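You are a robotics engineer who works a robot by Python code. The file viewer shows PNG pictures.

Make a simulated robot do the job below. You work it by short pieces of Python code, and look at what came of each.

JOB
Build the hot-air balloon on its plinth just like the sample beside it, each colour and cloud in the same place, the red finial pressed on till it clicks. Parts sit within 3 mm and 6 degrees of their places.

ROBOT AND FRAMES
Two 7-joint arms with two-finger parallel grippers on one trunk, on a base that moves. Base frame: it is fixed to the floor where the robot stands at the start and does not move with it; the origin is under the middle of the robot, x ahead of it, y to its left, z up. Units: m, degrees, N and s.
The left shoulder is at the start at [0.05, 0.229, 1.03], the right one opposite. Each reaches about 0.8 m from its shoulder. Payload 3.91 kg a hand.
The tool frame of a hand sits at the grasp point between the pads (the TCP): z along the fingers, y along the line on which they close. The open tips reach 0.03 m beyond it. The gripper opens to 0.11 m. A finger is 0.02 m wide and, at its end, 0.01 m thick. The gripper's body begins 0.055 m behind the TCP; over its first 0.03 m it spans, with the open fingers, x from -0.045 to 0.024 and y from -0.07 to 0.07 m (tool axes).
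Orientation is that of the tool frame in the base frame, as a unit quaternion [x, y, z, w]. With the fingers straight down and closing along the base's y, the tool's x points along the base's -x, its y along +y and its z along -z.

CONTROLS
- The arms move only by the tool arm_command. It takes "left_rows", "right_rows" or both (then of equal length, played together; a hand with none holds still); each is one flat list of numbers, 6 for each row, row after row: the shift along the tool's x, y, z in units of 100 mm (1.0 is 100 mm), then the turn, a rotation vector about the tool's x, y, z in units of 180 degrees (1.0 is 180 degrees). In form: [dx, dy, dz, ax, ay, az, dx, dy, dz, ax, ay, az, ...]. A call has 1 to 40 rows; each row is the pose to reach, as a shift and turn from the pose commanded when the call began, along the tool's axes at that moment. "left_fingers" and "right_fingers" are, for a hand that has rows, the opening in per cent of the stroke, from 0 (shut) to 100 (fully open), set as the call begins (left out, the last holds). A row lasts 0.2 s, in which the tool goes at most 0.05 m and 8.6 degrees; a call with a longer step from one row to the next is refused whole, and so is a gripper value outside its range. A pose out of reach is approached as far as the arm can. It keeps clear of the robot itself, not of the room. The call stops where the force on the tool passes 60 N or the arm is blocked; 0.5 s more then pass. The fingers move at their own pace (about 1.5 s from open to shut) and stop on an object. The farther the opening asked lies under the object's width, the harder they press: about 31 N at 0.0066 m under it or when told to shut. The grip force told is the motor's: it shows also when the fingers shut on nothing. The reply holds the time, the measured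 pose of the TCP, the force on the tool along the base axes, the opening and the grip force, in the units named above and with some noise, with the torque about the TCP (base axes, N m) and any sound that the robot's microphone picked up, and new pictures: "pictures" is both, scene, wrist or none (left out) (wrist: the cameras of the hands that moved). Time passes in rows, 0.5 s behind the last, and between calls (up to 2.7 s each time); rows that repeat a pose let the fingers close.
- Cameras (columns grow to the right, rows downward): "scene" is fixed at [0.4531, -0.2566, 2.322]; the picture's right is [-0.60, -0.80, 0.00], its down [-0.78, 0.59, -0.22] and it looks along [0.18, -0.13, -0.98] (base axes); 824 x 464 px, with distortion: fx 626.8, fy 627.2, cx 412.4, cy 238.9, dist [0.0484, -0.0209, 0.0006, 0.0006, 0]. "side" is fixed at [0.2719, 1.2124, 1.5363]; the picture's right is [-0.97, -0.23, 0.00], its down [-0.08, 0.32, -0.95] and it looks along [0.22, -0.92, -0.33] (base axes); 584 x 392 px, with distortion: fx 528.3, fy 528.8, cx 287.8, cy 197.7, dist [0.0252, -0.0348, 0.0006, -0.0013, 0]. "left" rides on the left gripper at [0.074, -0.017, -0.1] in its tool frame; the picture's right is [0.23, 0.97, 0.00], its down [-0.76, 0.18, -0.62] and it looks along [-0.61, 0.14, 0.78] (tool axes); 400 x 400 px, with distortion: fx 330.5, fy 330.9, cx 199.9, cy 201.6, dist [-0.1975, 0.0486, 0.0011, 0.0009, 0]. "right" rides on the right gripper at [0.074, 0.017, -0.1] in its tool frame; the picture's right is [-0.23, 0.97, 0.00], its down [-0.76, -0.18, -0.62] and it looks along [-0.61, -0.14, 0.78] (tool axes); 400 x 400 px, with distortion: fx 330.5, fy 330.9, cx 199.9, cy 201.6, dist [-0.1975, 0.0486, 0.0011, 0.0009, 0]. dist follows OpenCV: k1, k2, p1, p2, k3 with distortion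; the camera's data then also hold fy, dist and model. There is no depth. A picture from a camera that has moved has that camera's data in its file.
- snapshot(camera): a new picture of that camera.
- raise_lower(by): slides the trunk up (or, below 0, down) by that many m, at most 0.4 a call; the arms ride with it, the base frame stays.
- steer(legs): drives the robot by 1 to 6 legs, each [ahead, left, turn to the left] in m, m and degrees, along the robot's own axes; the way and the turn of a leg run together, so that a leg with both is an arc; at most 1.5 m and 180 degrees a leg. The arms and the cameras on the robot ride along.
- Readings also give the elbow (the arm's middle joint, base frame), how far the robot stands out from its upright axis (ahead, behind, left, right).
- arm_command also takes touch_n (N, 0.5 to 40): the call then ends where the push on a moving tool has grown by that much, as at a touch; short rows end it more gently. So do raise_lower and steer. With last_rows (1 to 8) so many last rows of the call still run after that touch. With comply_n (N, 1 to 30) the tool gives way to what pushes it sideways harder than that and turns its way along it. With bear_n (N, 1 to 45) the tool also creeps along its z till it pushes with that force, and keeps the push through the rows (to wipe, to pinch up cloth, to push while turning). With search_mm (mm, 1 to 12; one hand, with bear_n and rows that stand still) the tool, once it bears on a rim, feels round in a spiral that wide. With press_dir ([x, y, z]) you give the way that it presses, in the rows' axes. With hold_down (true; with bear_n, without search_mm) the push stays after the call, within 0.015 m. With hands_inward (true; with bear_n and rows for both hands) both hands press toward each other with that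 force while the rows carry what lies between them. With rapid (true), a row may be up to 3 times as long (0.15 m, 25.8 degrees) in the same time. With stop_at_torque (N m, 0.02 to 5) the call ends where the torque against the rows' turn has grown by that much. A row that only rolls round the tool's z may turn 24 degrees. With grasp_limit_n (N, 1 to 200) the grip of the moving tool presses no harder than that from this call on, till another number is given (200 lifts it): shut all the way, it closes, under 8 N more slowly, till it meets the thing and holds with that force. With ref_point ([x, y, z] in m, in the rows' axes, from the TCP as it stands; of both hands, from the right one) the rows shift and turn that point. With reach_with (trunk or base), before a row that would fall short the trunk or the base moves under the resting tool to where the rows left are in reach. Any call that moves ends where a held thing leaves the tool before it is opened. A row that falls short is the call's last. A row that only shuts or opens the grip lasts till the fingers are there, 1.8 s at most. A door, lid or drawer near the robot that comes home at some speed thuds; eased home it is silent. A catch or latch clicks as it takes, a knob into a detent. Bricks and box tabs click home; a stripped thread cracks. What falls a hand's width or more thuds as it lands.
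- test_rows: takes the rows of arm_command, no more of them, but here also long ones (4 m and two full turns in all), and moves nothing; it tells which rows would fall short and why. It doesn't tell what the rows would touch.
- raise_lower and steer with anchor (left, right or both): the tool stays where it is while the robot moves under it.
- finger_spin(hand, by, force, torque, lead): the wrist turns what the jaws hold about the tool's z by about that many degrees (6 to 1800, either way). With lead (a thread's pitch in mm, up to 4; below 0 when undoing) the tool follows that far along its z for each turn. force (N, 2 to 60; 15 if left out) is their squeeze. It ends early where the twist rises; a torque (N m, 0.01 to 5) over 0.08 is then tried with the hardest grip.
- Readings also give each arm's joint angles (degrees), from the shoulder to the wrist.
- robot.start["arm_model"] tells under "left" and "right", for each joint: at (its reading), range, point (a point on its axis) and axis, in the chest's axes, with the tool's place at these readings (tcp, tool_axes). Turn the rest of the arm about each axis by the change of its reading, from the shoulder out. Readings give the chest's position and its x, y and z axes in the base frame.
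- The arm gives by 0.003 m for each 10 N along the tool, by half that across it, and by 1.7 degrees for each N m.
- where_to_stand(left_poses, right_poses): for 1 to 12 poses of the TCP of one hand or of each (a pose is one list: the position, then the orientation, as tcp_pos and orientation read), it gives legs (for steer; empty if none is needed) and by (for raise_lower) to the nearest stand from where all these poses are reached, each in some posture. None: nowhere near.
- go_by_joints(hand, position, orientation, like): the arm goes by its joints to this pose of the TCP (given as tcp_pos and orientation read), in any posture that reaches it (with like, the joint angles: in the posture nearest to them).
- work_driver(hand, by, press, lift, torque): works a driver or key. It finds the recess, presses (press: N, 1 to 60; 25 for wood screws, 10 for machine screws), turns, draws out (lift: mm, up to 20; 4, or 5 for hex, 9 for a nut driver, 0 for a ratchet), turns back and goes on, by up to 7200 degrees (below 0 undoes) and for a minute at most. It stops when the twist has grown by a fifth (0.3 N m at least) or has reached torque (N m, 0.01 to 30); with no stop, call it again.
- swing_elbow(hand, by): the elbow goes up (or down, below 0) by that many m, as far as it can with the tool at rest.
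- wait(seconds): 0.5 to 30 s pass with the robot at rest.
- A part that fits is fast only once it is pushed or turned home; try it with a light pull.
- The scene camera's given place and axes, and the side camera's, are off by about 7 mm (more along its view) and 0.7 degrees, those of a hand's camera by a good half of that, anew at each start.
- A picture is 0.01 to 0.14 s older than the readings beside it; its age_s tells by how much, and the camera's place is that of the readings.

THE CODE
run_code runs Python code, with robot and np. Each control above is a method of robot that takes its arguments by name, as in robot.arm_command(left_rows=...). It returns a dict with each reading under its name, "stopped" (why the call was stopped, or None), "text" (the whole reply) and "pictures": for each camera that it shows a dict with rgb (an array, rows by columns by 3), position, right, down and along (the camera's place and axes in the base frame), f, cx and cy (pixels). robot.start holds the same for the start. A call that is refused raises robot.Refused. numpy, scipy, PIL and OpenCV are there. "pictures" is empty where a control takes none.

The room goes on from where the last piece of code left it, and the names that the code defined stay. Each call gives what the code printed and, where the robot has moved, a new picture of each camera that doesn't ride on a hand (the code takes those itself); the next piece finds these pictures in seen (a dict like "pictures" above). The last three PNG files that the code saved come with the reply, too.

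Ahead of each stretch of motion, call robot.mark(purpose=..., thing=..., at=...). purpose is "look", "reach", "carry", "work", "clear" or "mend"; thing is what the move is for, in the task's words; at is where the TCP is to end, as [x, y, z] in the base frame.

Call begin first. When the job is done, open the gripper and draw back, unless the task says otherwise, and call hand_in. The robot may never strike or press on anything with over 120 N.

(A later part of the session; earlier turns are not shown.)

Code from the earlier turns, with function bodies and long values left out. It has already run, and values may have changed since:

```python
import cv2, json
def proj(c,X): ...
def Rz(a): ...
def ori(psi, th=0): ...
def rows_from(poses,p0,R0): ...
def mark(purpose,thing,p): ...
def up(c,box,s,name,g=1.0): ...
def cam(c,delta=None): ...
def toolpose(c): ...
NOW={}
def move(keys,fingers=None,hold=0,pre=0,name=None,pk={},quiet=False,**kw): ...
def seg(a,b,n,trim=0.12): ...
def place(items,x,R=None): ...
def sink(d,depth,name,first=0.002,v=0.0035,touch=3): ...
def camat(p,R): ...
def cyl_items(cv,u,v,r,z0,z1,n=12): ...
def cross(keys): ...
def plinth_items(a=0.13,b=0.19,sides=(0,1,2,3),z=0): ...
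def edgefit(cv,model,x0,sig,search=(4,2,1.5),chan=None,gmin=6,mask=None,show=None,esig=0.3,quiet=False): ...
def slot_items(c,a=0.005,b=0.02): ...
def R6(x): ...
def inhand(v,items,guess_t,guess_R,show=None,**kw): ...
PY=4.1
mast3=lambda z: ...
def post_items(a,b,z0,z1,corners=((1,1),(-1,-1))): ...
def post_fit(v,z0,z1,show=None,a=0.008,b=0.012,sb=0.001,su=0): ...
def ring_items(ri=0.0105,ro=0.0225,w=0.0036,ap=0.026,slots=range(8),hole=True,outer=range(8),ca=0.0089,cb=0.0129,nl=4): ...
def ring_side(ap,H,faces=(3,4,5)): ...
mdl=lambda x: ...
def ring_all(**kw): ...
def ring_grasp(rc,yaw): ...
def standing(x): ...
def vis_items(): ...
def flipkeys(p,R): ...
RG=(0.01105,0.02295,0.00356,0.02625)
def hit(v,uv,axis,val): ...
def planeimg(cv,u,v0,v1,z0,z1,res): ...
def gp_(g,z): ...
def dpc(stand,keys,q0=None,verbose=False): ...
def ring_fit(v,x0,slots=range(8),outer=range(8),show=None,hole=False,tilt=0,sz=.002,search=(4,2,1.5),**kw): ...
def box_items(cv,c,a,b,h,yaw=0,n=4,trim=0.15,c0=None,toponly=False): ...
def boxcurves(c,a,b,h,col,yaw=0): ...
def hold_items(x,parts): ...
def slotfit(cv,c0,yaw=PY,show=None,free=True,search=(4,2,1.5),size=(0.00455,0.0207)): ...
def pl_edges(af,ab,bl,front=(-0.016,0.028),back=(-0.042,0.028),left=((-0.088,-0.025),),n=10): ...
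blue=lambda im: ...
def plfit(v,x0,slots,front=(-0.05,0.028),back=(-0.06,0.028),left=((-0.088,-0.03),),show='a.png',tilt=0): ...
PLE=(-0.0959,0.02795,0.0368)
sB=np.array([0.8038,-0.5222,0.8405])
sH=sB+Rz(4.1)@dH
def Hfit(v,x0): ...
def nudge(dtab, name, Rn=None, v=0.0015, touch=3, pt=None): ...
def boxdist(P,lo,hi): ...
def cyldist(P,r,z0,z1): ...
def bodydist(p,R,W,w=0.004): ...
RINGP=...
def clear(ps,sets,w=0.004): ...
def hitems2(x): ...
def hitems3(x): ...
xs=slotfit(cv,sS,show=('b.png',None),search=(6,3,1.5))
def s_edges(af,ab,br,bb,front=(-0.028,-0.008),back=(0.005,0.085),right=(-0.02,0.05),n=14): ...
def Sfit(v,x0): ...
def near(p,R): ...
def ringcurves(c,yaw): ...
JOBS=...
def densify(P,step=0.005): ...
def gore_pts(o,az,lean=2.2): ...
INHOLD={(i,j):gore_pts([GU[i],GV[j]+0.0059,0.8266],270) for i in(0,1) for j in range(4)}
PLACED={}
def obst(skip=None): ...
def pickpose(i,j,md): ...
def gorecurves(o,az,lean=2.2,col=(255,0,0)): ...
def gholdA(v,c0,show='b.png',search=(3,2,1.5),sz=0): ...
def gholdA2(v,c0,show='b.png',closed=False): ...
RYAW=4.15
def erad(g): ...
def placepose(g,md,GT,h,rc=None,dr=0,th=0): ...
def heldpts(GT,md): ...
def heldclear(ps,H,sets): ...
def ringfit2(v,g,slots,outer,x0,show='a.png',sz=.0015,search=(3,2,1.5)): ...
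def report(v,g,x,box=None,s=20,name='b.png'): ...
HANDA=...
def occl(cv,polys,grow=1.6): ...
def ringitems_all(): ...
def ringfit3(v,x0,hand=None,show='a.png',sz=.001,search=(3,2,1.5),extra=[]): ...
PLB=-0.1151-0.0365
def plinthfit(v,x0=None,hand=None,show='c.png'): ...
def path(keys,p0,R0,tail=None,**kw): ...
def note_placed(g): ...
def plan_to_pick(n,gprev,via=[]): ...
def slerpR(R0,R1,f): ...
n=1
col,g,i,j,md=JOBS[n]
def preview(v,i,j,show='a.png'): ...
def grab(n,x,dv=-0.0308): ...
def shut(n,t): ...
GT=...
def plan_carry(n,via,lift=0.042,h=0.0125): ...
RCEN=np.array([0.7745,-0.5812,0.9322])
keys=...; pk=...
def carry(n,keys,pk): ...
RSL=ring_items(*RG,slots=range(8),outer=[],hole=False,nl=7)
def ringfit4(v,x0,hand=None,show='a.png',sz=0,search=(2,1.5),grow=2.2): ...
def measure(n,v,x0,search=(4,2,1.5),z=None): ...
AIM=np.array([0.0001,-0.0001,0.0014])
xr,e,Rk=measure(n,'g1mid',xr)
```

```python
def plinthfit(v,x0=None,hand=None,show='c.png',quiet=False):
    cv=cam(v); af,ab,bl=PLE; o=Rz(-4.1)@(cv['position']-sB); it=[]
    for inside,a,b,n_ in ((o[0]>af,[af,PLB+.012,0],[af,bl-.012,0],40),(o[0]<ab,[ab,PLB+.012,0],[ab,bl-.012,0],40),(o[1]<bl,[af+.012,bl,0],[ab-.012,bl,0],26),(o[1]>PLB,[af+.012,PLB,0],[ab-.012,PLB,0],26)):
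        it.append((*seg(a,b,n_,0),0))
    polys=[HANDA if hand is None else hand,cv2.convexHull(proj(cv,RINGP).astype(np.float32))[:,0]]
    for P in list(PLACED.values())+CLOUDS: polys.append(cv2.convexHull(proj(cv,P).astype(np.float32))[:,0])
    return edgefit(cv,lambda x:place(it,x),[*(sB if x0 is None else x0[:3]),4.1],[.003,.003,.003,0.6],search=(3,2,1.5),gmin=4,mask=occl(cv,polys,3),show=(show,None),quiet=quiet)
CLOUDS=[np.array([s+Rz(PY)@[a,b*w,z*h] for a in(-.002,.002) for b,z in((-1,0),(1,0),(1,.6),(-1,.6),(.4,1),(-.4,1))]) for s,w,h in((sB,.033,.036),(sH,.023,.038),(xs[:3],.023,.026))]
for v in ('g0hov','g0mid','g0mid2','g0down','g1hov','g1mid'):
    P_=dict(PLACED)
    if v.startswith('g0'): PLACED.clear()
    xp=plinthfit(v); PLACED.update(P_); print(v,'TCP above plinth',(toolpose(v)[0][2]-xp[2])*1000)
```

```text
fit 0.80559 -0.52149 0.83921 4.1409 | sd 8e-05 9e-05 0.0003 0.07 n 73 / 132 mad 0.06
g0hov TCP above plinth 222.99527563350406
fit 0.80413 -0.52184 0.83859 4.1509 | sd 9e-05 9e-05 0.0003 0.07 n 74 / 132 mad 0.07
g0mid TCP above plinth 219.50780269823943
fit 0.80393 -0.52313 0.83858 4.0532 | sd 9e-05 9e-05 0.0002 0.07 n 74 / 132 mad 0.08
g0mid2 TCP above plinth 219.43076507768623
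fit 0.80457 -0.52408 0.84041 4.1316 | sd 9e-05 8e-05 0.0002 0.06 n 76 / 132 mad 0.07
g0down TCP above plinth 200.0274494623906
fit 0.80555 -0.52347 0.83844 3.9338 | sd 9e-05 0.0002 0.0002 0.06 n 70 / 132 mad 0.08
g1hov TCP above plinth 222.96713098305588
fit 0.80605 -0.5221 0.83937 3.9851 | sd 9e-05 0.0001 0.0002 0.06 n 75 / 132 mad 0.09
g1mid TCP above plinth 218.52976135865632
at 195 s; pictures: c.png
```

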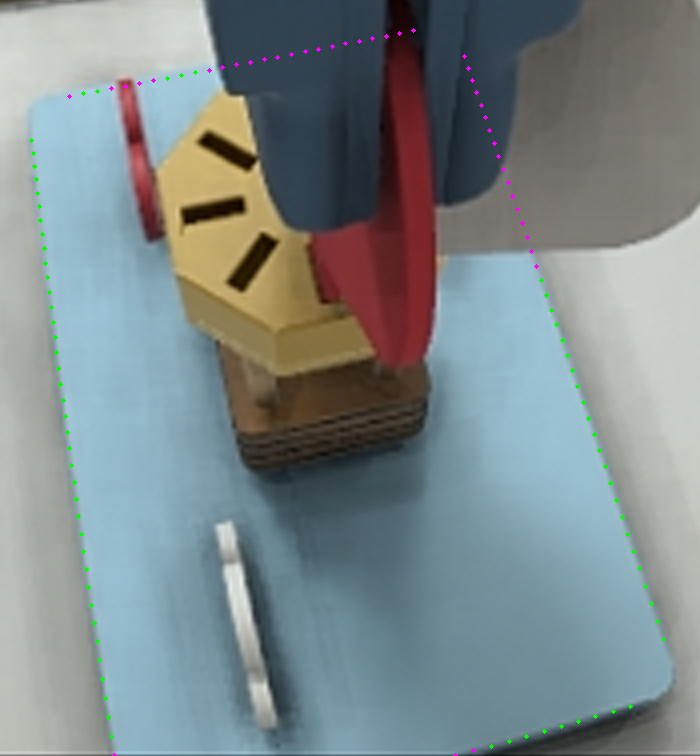

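```python
def measure(n,v,x0,search=(4,2,1.5)):
    col,g,i,j,md=JOBS[n]; hand=None if md=='A' else HANDB
    xp=plinthfit(v,np.r_[x0[:2],0.8392]+Rz(4.1)@[0.0343,0.0572,0],hand=hand); z=xp[2]+0.0931
    if abs(z-0.9322)>0.003: print('plinth height odd',z); z=0.9322
    xr=ringfit4(v,[*x0[:2],z,RYAW+0.1],search=search,hand=hand); e,Rk=report(v,g,xr); return xr,e,Rk
xr,e,Rk=measure(n,'g1mid',xr)
r=nudge(Rk@(np.array([0.0002,-0.0001,0.0012])-e),'g1mid2',pt=GT,touch=2,v=0.001)
xr,e,Rk=measure(n,'g1mid2',xr)
```

```text
fit 0.80605 -0.52209 0.83939 3.981 | sd 9e-05 0.0001 0.0002 0.06 n 76 / 132 mad 0.1
fit 0.77556 -0.58104 0.93249 4.4461 | sd 7e-05 0.0001 0 0.4 n 47 / 128 mad 0.1
tab - slot (radial, tangential, height) [ 1.37 -0.02  1.95] yaw err -0.28 lean out -0.00 side 0.02
3 rows t 196.2 now [ 0.7759 -0.6261  1.0559] [274.06   0.03   0.07] miss mm [-2.9 -0.2 -1.2] deg [-0.03  0.05 -0.11]
   F [-0.  -0.2  0.4] M [-0.02  0.   -0.01] w 0.0023 gf 31.0 q [73.1, 128.0, -88.0, 72.4, 103.3, -82.4, -107.8] elb [ 0.49 -0.53  1.28] ch 1.2305
fit 0.80398 -0.5236 0.83823 3.9338 | sd 9e-05 0.0001 0.0002 0.06 n 70 / 132 mad 0.07
fit 0.77359 -0.58221 0.93133 4.4758 | sd 7e-05 0.0001 0 0.4 n 46 / 128 mad 0.1
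tab - slot (radial, tangential, height) [-0.77 -1.04  1.15] yaw err -0.42 lean out -0.02 side 0.07
at 196 s; pictures: scene, side, c.png, a.png, b.png
```

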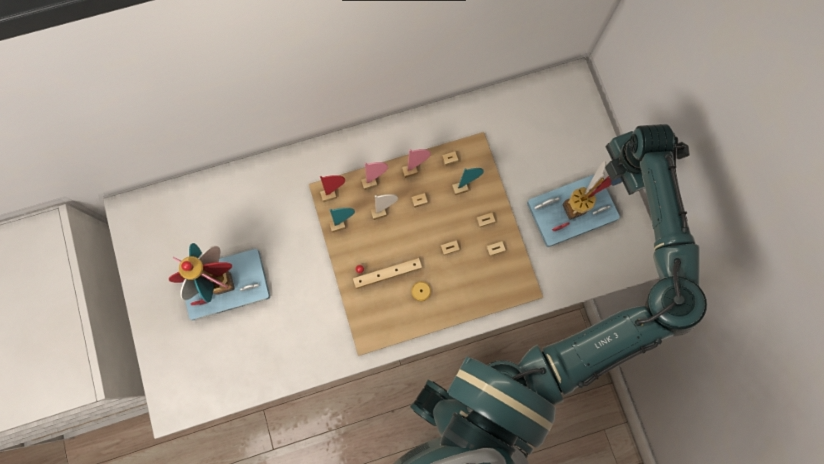

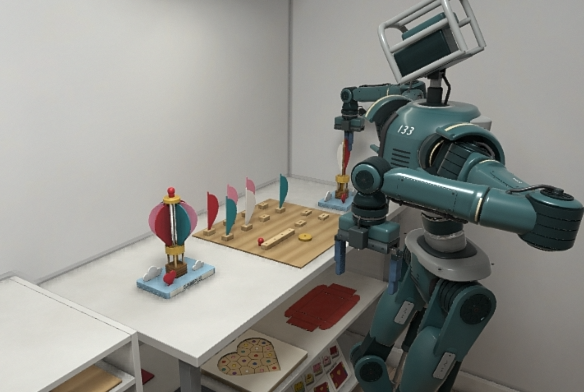

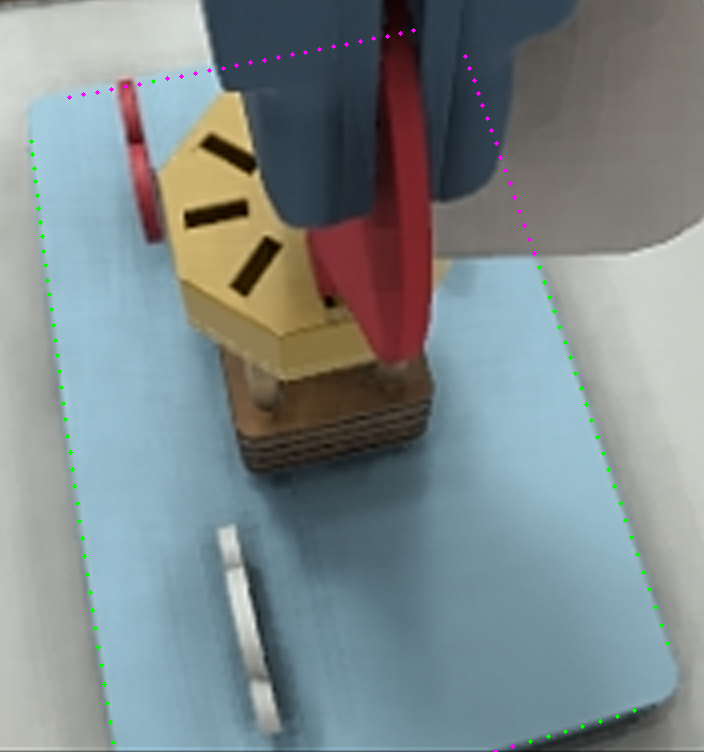

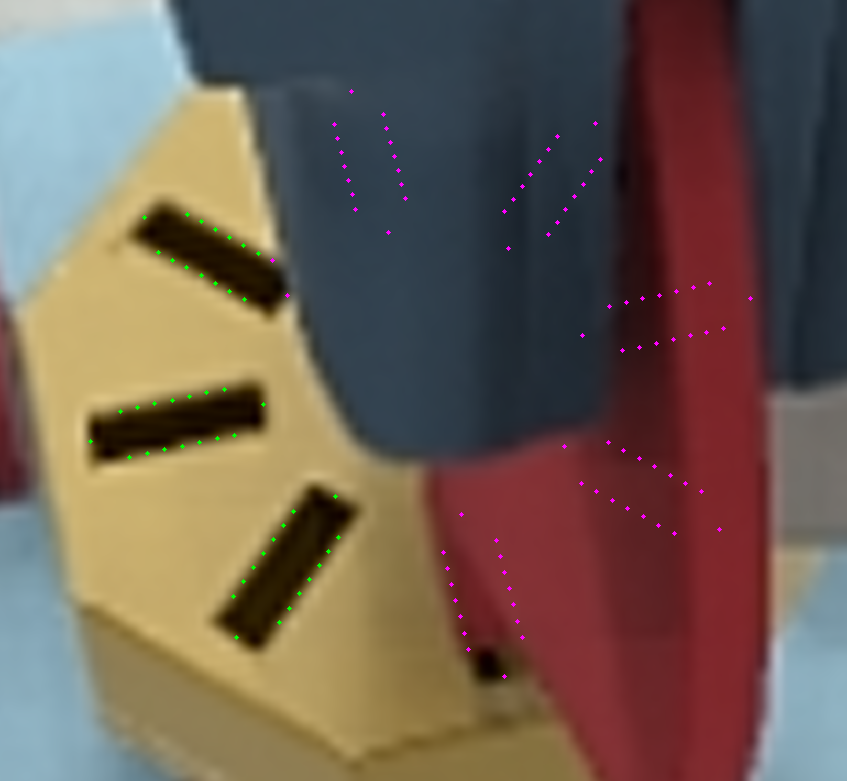

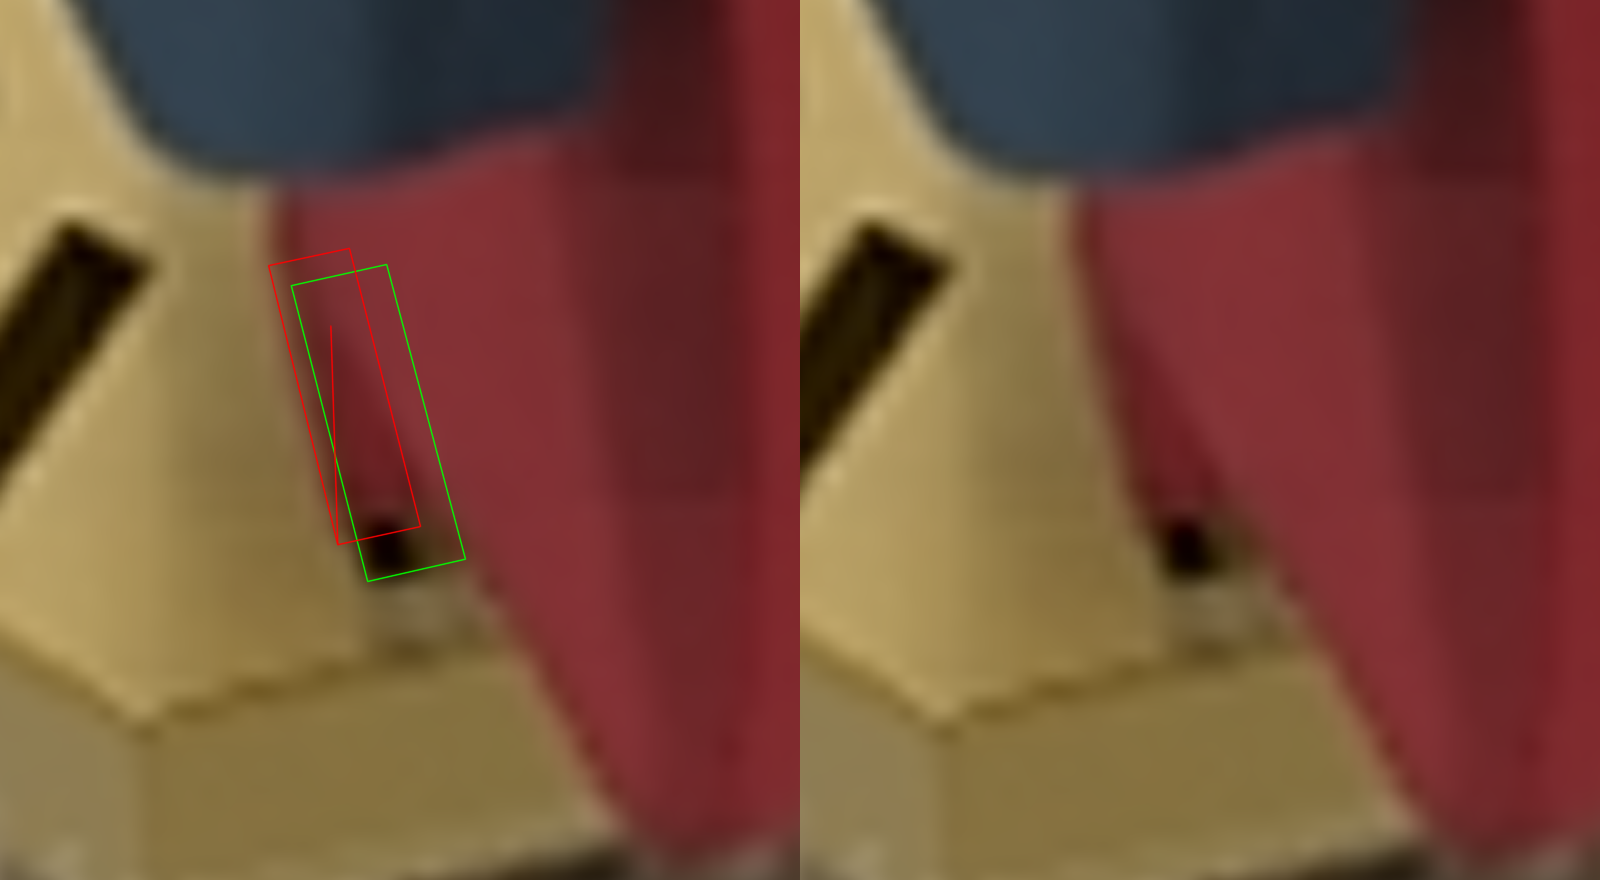

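```python
r=sink(Rk@[0.0006,0.00065,0],0.0198,'g1down',first=0.0003,v=0.002,touch=2.5)
xr,e,Rk=measure(n,'g1down',xr)
```

```text
12 rows t 199.0 now [ 0.7794 -0.6249  1.0364] [274.07   0.     0.1 ] miss mm [2.8 1.7 0.2] deg [0.02 0.03 0.01]
   F [ 0.8 -0.4 -0.4] M [-0.05 -0.04 -0.03] w 0.0023 gf 31.1 q [74.6, 127.0, -91.4, 71.8, 103.1, -80.1, -108.0] elb [ 0.5  -0.54  1.27] ch 1.2305
fit 0.80569 -0.52137 0.83794 3.8944 | sd 9e-05 0.0001 0.0002 0.06 n 74 / 132 mad 0.1
fit 0.77545 -0.58038 0.93104 5.2582 | sd 7e-05 0.0002 0 0.5 n 40 / 128 mad 0.1
tab - slot (radial, tangential, height) [ -0.05   0.19 -18.13] yaw err -1.19 lean out -0.00 side 0.10
at 199 s; pictures: scene, side, c.png, a.png, b.png
```

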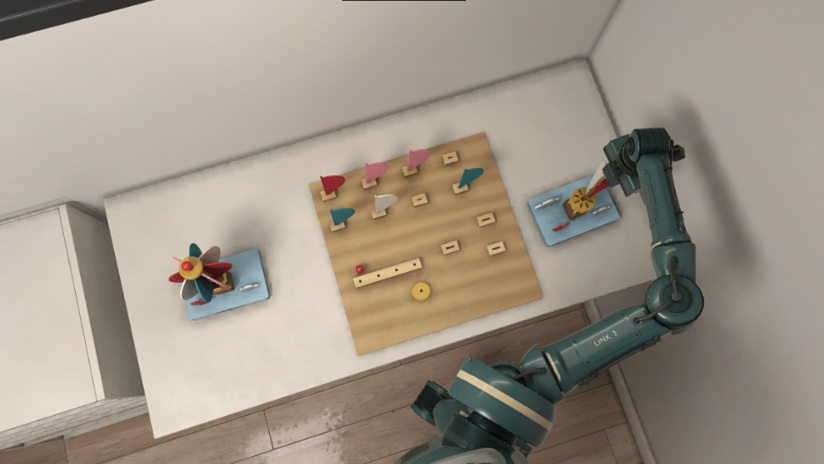

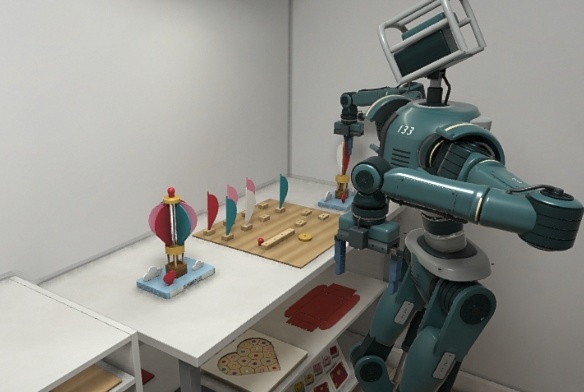

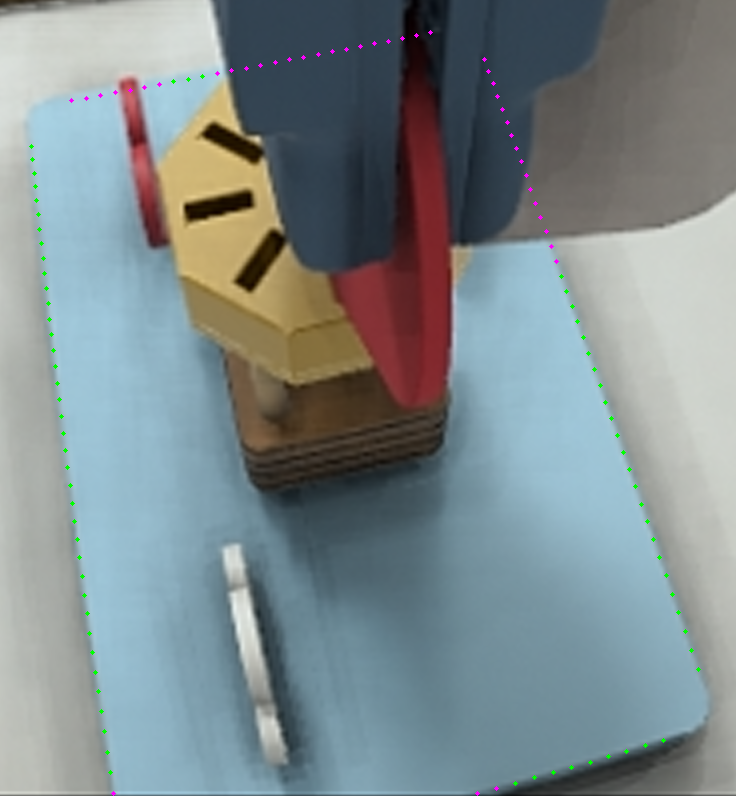

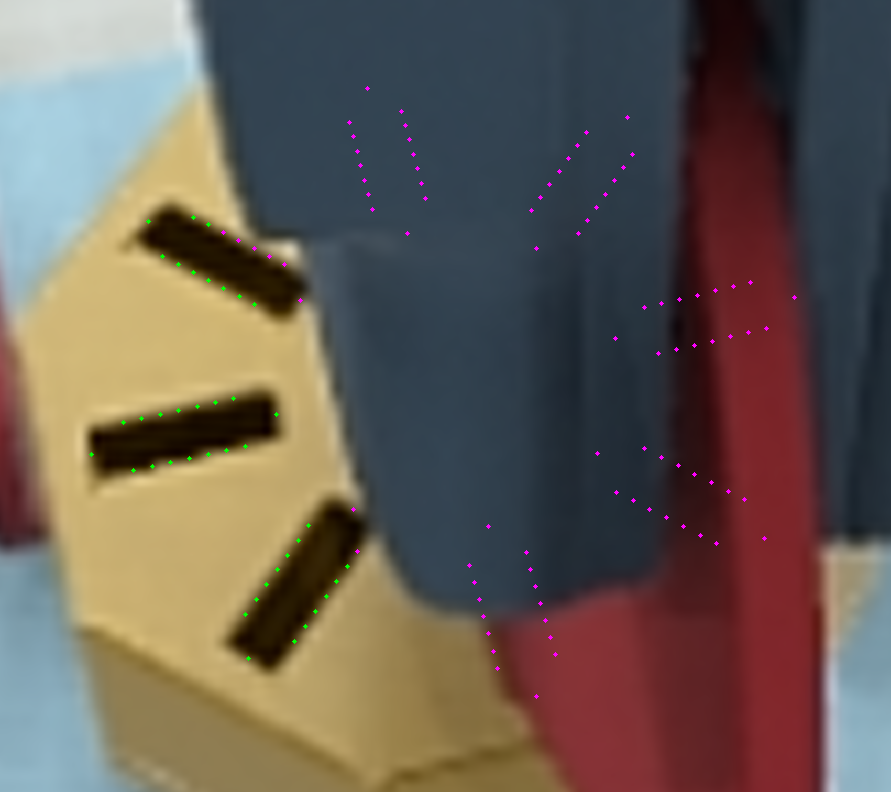

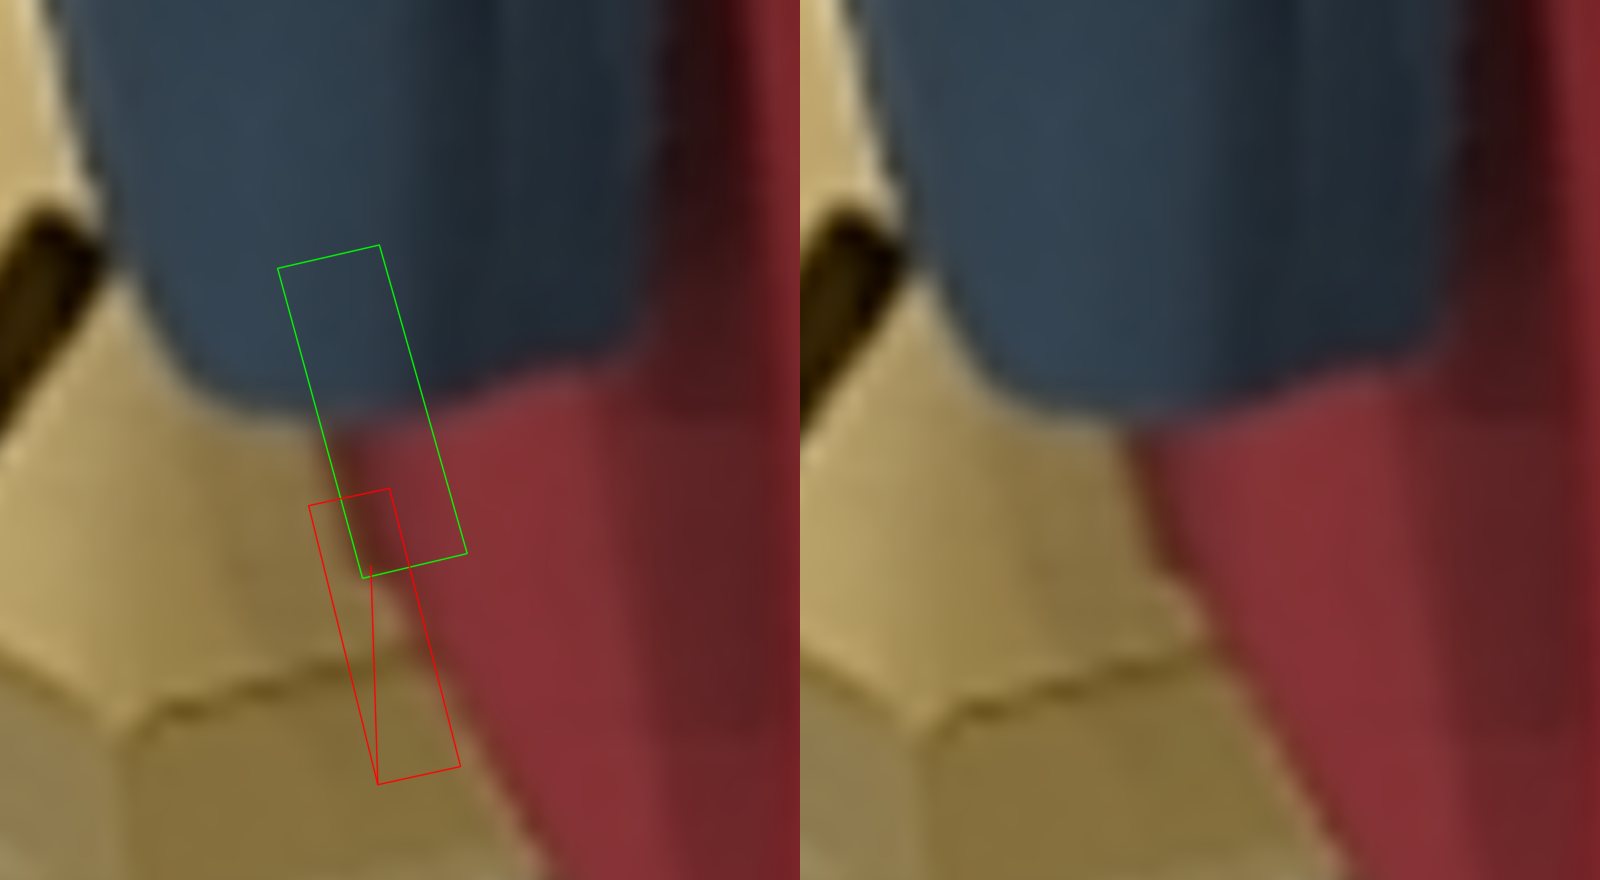

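```python
def fine(keys,pk):
    ps=path(keys,NOW['p'],NOW['R'],**pk); pl=[(NOW['p'],NOW['R'])]+ps
    return [(a[0]+(b[0]-a[0])*f,slerpR(a[1],b[1],f)) for a,b in zip(pl[:-1],pl[1:]) for f in np.arange(0,1,0.2)]+[ps[-1]]
def go_next(n,via,wmax=7.5):
    colp,gp=JOBS[n-1][:2]; col,g,i,j,md=JOBS[n]; note_placed(gp)
    keys,pg=plan_to_pick(n,gp,via); pk=dict(vmax=0.04,blend=0.02,ramp=3,wmax=wmax)
    F=fine(keys,pk); ob=obst(); worst=min(min(bodydist(p,R,W,0.017).values()) for W in ob.values() for p,R in F[14:])
    clear(F[14:],ob,0.017); ps=path(keys,NOW['p'],NOW['R'],**pk)
    ok='every row' in robot.test_rows(right_rows=rows_from(ps,NOW['p'],NOW['R']))['text']; print('reach',ok,'worst',worst,len(ps))
    if not ok or worst<0.009: return None
    mark('clear',colp+' gore',keys[0][0])
    r=move([],fingers=15,pre=1,name='g%dopen'%(n-1))
    up(cam('g%dopen'%(n-1)),(100,0,330,300),3,'c.png')
    keys,pg=plan_to_pick(n,gp,via)
    mark('reach',col+' gore',pg)
    r=move(keys,name='g%dpre'%n,pk=pk)
    return preview('g%dpre'%n,i,j) if md=='A' else previewB('g%dpre'%n,i,j)
n=2; col,g,i,j,md=JOBS[n]
x=go_next(n,[(np.r_[0.825,-0.54,1.14],ori(273,0))])
```

```text
{'mast': (np.float64(23.6), 'fing', 9), 'ring': (np.float64(126.2), 'fing', 0), 'gores': (np.float64(17.8), 'fing', 71), 'placed': (np.float64(10.1), 'fing', 0), 'wall v': np.float64(-0.7286)}
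reach True worst 0.010133801962293928 17
1 rows t 199.6 now [ 0.7794 -0.625   1.0364] [274.07   0.     0.1 ] miss mm [ 0.  -0.1  0. ] deg [0. 0. 0.]
   F [ 0.5 -0.4 -0.1] M [ 0.01 -0.01  0.  ] w 0.0161 gf 0.0 q [74.6, 127.0, -91.4, 71.8, 103.1, -80.1, -108.0] elb [ 0.5  -0.54  1.27] ch 1.2305
17 rows t 203.4 now [ 0.9872 -0.2627  1.0132] [270.2   -2.01   0.03] miss mm [-1.8 -0.3  0.2] deg [-0.19  0.03  0.2 ]
   F [ 0.9 -0.1  0.7] M [-0.01 -0.01  0.01] w 0.0161 gf 0.0 q [57.6, 72.6, -48.1, 59.8, 78.4, -93.8, -64.3] elb [ 0.71 -0.38  1.18] ch 1.2306
fit 0.9886 -0.23067 0.8425 | sd 0.0001 0.0001 0 n 18 / 18 mad 0.1
holder off [-0.4  0.9  0. ]
at 203 s; pictures: scene, side, c.png, b.png, a.png
```

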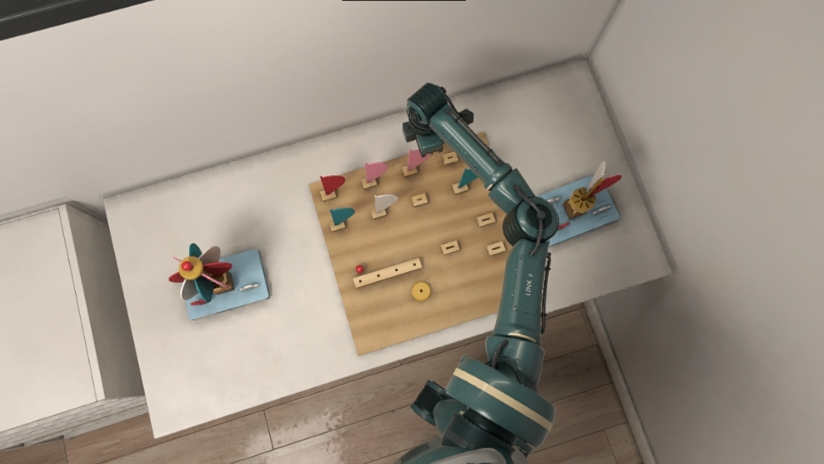

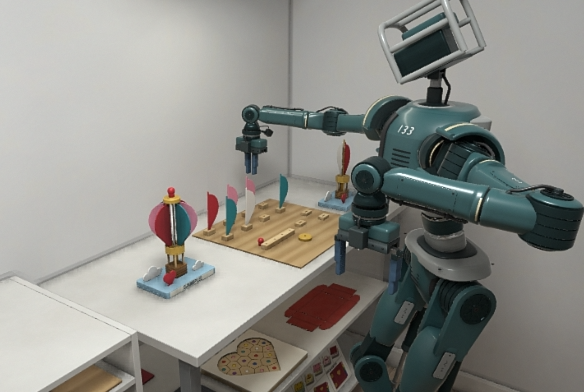

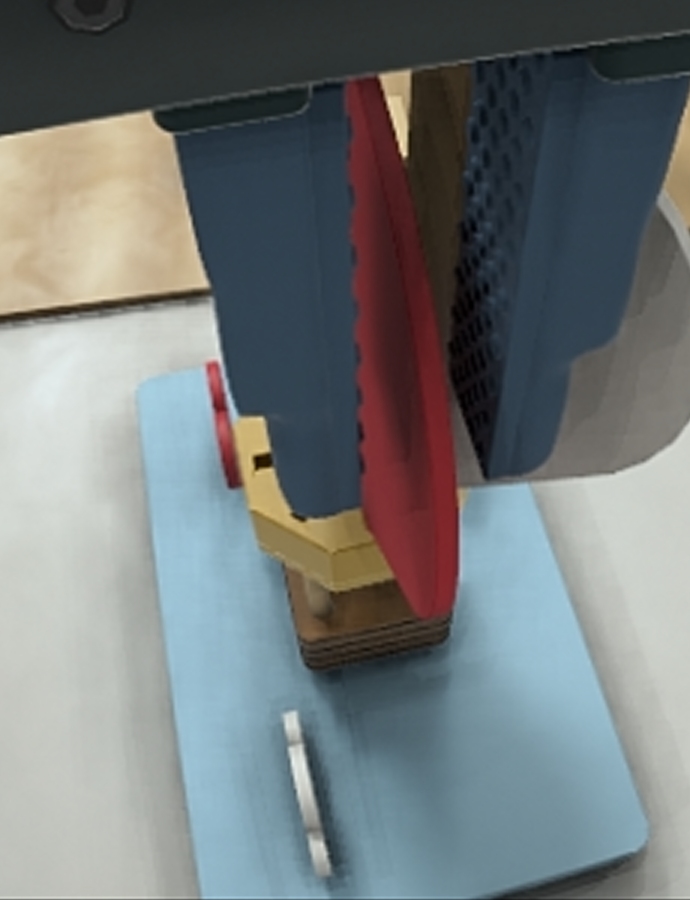

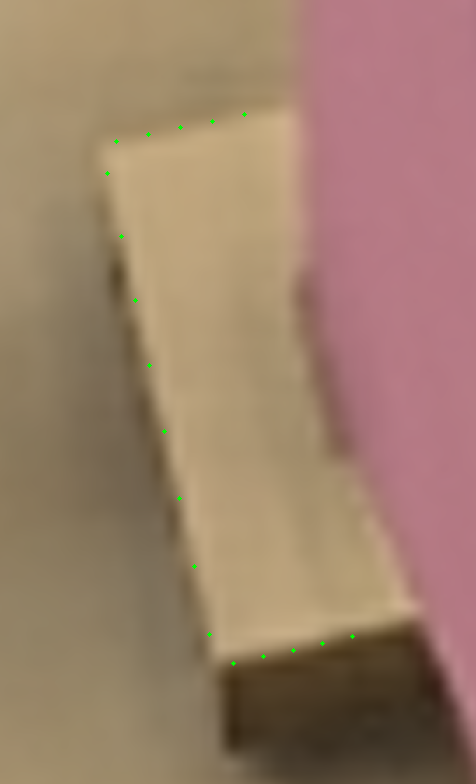

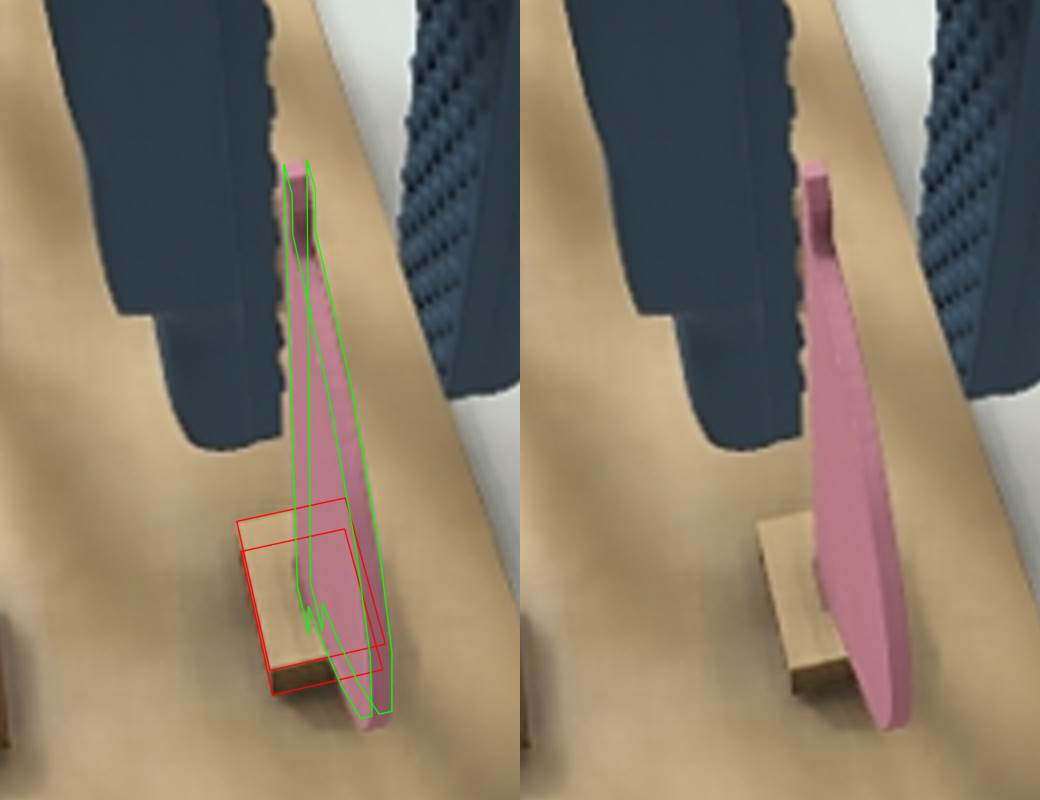

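```python
t=grab(n,x)
if t is not None and abs(t[1])<0.0025 and abs(t[0]+0.027)<0.004:
    GT=shut(n,t)
    RH=placepose(g,md,GT,0)[1]
    keys,pk=plan_carry(n,[(np.r_[0.93,-0.275,1.105],ori(265,-1)),(np.r_[0.78,-0.43,1.105],ori(248,0)),(np.r_[0.705,-0.565,1.085],ori(231,0)),(placepose(g,md,GT,0.026,dr=0.014)[0]+np.cross([0,0,1],erad(g))*-0.012,RH)])
```

```text
10 rows t 206.5 now [ 0.9881 -0.2613  0.949 ] [269.95  -2.16   0.08] miss mm [-0.5  0.2  0. ] deg [-0.04  0.08 -0.05]
   F [-0.1  0.2  0.4] M [0.   0.02 0.  ] w 0.0161 gf 0.1 q [50.4, 70.3, -48.7, 56.7, 79.8, -85.1, -65.3] elb [ 0.71 -0.38  1.16] ch 1.2305
fit 0.98853 -0.23024 0.8425 | sd 9e-05 9e-05 0 n 15 / 17 mad 0.1
holder in tool [-27.0019  -0.5047 107.6342]
1 rows t 207.1 now [ 0.9873 -0.2612  0.9502] [269.92  -2.22   0.08] miss mm [-0.8  0.1  1.2] deg [ 0.05 -0.   -0.03]
   F [0.7 0.  0.4] M [-0.01  0.02  0.01] w 0.0023 gf 30.6 q [50.5, 70.2, -48.8, 56.6, 79.7, -85.1, -65.3] elb [ 0.71 -0.38  1.16] ch 1.2305
fit 0.98739 -0.23091 0.8437 | sd 8e-05 8e-05 0 n 16 / 17 mad 0.07
holder in tool [-26.1272  -0.1607 107.6008]
GT [-25.7972   0.     123.6008]
{'mast': (np.float64(33.0), 'fing', 120), 'ring': (np.float64(99.6), 'fing', 140), 'gores': (np.float64(59.7), 'rail', 0), 'placed': (np.float64(12.1), 'fing', 140), 'wall v': np.float64(-0.6872)}
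held {'mast': (11.1, 121, 141), 'ring': (6.2, 140, 141), 'gores': (40.2, 50, 141), 'placed': (9.1, 134, 141)}
28 rows: every row is in reach
[[0.0, 0.0, 4.3], [-0.0, -0.0, 17.0], [-0.9, -0.2, 38.2], [-12.0, -2.9, 65.5]] [[-37.1, 40.5, 16.2], [-25.2, 13.3, 14.5], [-11.4, -1.2, 10.8], [-1.0, -1.1, 4.0], [0.0, 0.0, 0.0], [0.0, 0.0, -2.0]]
at 207 s; pictures: scene, side, a.png, b.png, c.png
```

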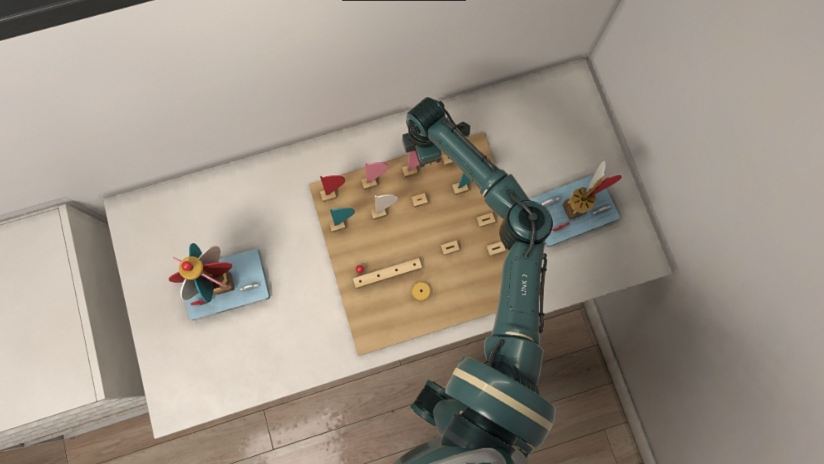

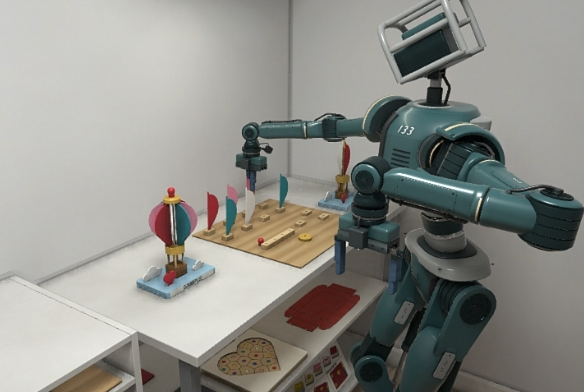

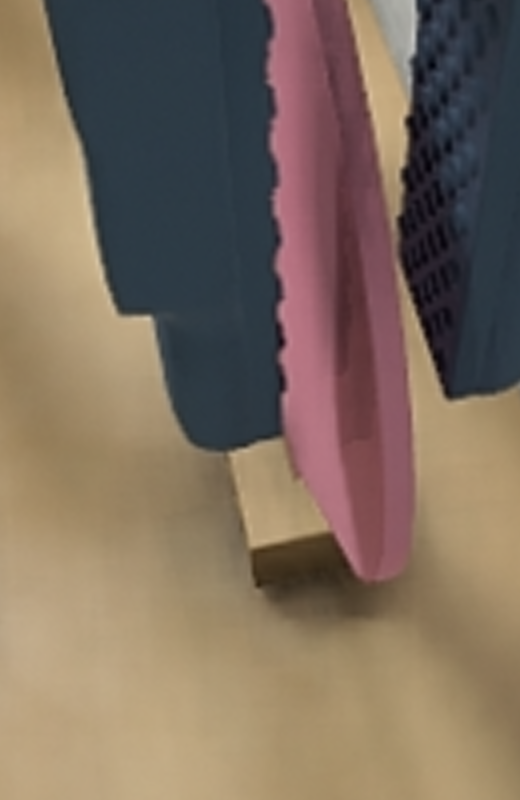

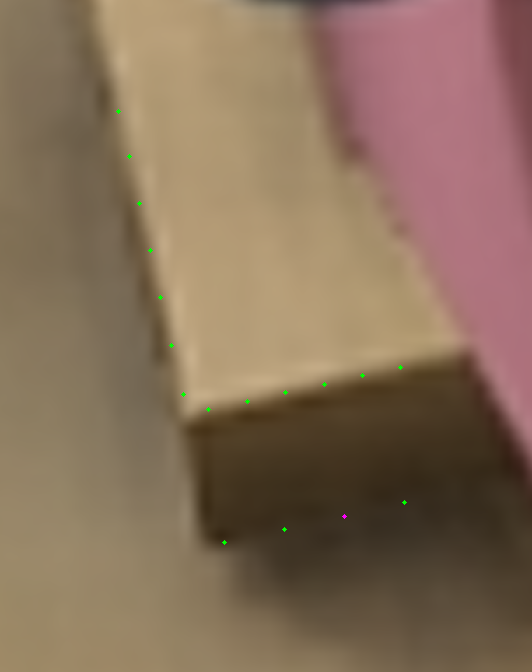

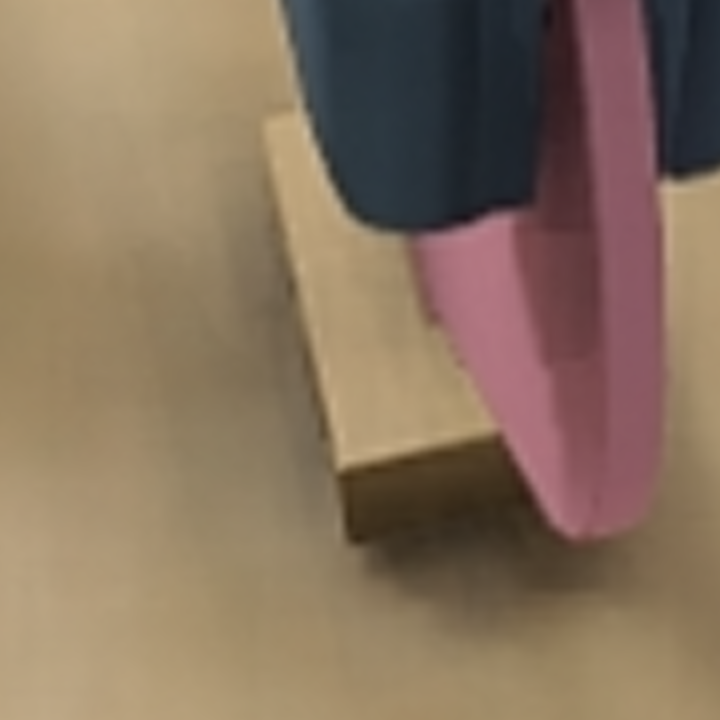

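```python
def gholdA3(v,t,show='b.png'):
    p,R=toolpose(v); c0=p+R@t
    parts=[((-11,-17,0),(-2,-17,0),6),((-12,15,0),(-12,-16,0),10),((-11.3,17,0),(-9.6,17,0),5)]
    x=edgefit(cam(v),lambda x:hold_items(x,parts),c0,[.002,.002,0.003],search=(2,1.5),gmin=2,show=(show,None))
    print(v,'holder in tool',R.T@(x-p)*1000); return x
for v,t in (('g0grip',[-.0275,0,.109]),('g1grip',[-.0281,0.0004,.1075]),('g2grip',[-.0261,0,.1076])): gholdA3(v,np.array(t))
```

```text
fit 0.98879 -0.33615 0.8421 | sd 8e-05 0.0004 0.0008 n 21 / 21 mad 0.09
g0grip holder in tool [-27.7038  -0.1937 109.2607]
fit 0.9077 -0.22972 0.84117 | sd 7e-05 0.0004 0.0008 n 21 / 21 mad 0.05
g1grip holder in tool [-28.6711   0.4637 108.8193]
fit 0.9875 -0.22987 0.84127 | sd 8e-05 0.0005 0.0009 n 21 / 21 mad 0.04
g2grip holder in tool [-27.0772  -0.2805 110.0705]
at 207 s; pictures: b.png
```

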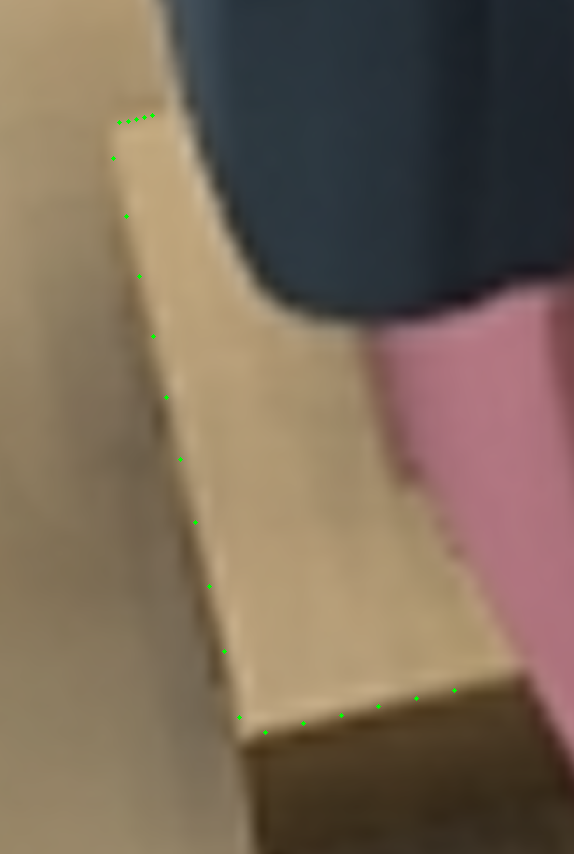

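```python
def shut(n,t):
    col,g,i,j,md=JOBS[n]
    if abs(t[1])>0.0009: r=move([(NOW['p']+NOW['R'][:,1]*t[1]*0.7,NOW['R'])],fingers=0,hold=2,name='g%dgrip'%n,pk=dict(vmax=0.01,ramp=0)); t=t*[1,0,1]
    else: r=move([],fingers=0,pre=1,name='g%dgrip'%n)
    v='g%dgrip'%n; p,R=toolpose(v); c0=p+R@(t*[1,0,1]); c0[2]=0.8425
    if md=='A':
        y=gholdA2(v,c0,closed=True); y3=gholdA3(v,R.T@(y-p)); zz=(y3[2]+0.001+0.8425)/2
        o=cam(v)['position']; y=o+(y-o)*(zz-o[2])/(y[2]-o[2])
    else: y=gholdB(v,c0)
    t2=R.T@(y-p); up(cam(v),(170,70,260,160) if md=='A' else (150,0,270,260),8 if md=='A' else 4,'c.png')
    GT=t2+[0.00033 if md=='A' else -0.00033,0,0.016]; GT[1]=0; INHOLD.pop((i,j),None); print('GT',GT*1000); return GT
def viaA(g): return (placepose(g,md,GT,0.026,dr=0.014)[0]+np.cross([0,0,1],erad(g))*-0.012,placepose(g,md,GT,0)[1])
GT=np.array([-0.0263,0,0.1249])
keys,pk=plan_carry(n,[(np.r_[0.93,-0.275,1.105],ori(265,-1)),(np.r_[0.78,-0.43,1.105],ori(248,0)),(np.r_[0.705,-0.565,1.085],ori(231,0)),viaA(g)],h=0.011)
xr,e,Rk=carry(n,keys,pk)
```

```text
{'mast': (np.float64(33.5), 'fing', 120), 'ring': (np.float64(99.5), 'fing', 140), 'gores': (np.float64(59.7), 'rail', 0), 'placed': (np.float64(12.4), 'fing', 140), 'wall v': np.float64(-0.6878)}
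held {'mast': (11.1, 123, 141), 'ring': (4.8, 140, 141), 'gores': (40.3, 50, 141), 'placed': (9.1, 129, 141)}
28 rows: every row is in reach
[[0.0, 0.0, 4.3], [-0.0, -0.0, 17.0], [-0.9, -0.2, 38.2], [-12.0, -2.9, 65.6]] [[-36.6, 40.2, 16.6], [-24.9, 12.8, 15.6], [-11.0, -1.4, 11.5], [-1.0, -1.1, 4.0], [0.0, 0.0, 0.0], [0.0, 0.0, -2.0]]
28 rows t 213.0 now [ 0.7479 -0.6153  1.059 ] [229.34  -0.21  -0.2 ] miss mm [ 1.9 -1.1 -2.6] deg [ 0.02 -0.29  0.19]
   F [0.6 0.2 0.5] M [-0.02 -0.01  0.03] w 0.0022 gf 31.1 q [69.4, 134.3, -88.8, 81.1, 106.5, -78.8, -61.3] elb [ 0.46 -0.53  1.3 ] ch 1.2302
fit 0.80445 -0.52252 0.8422 4.1656 | sd 7e-05 6e-05 0.0002 0.06 n 84 / 132 mad 0.06
plinth height odd 0.9352963670883222
fit 0.77432 -0.58184 0.9322 5.3096 | sd 6e-05 9e-05 0 0.2 n 56 / 128 mad 0.05
tab - slot (radial, tangential, height) [-1.11  1.9   2.03] yaw err -0.97 lean out 0.20 side -0.21
at 213 s; pictures: scene, side, c.png, a.png, b.png
```

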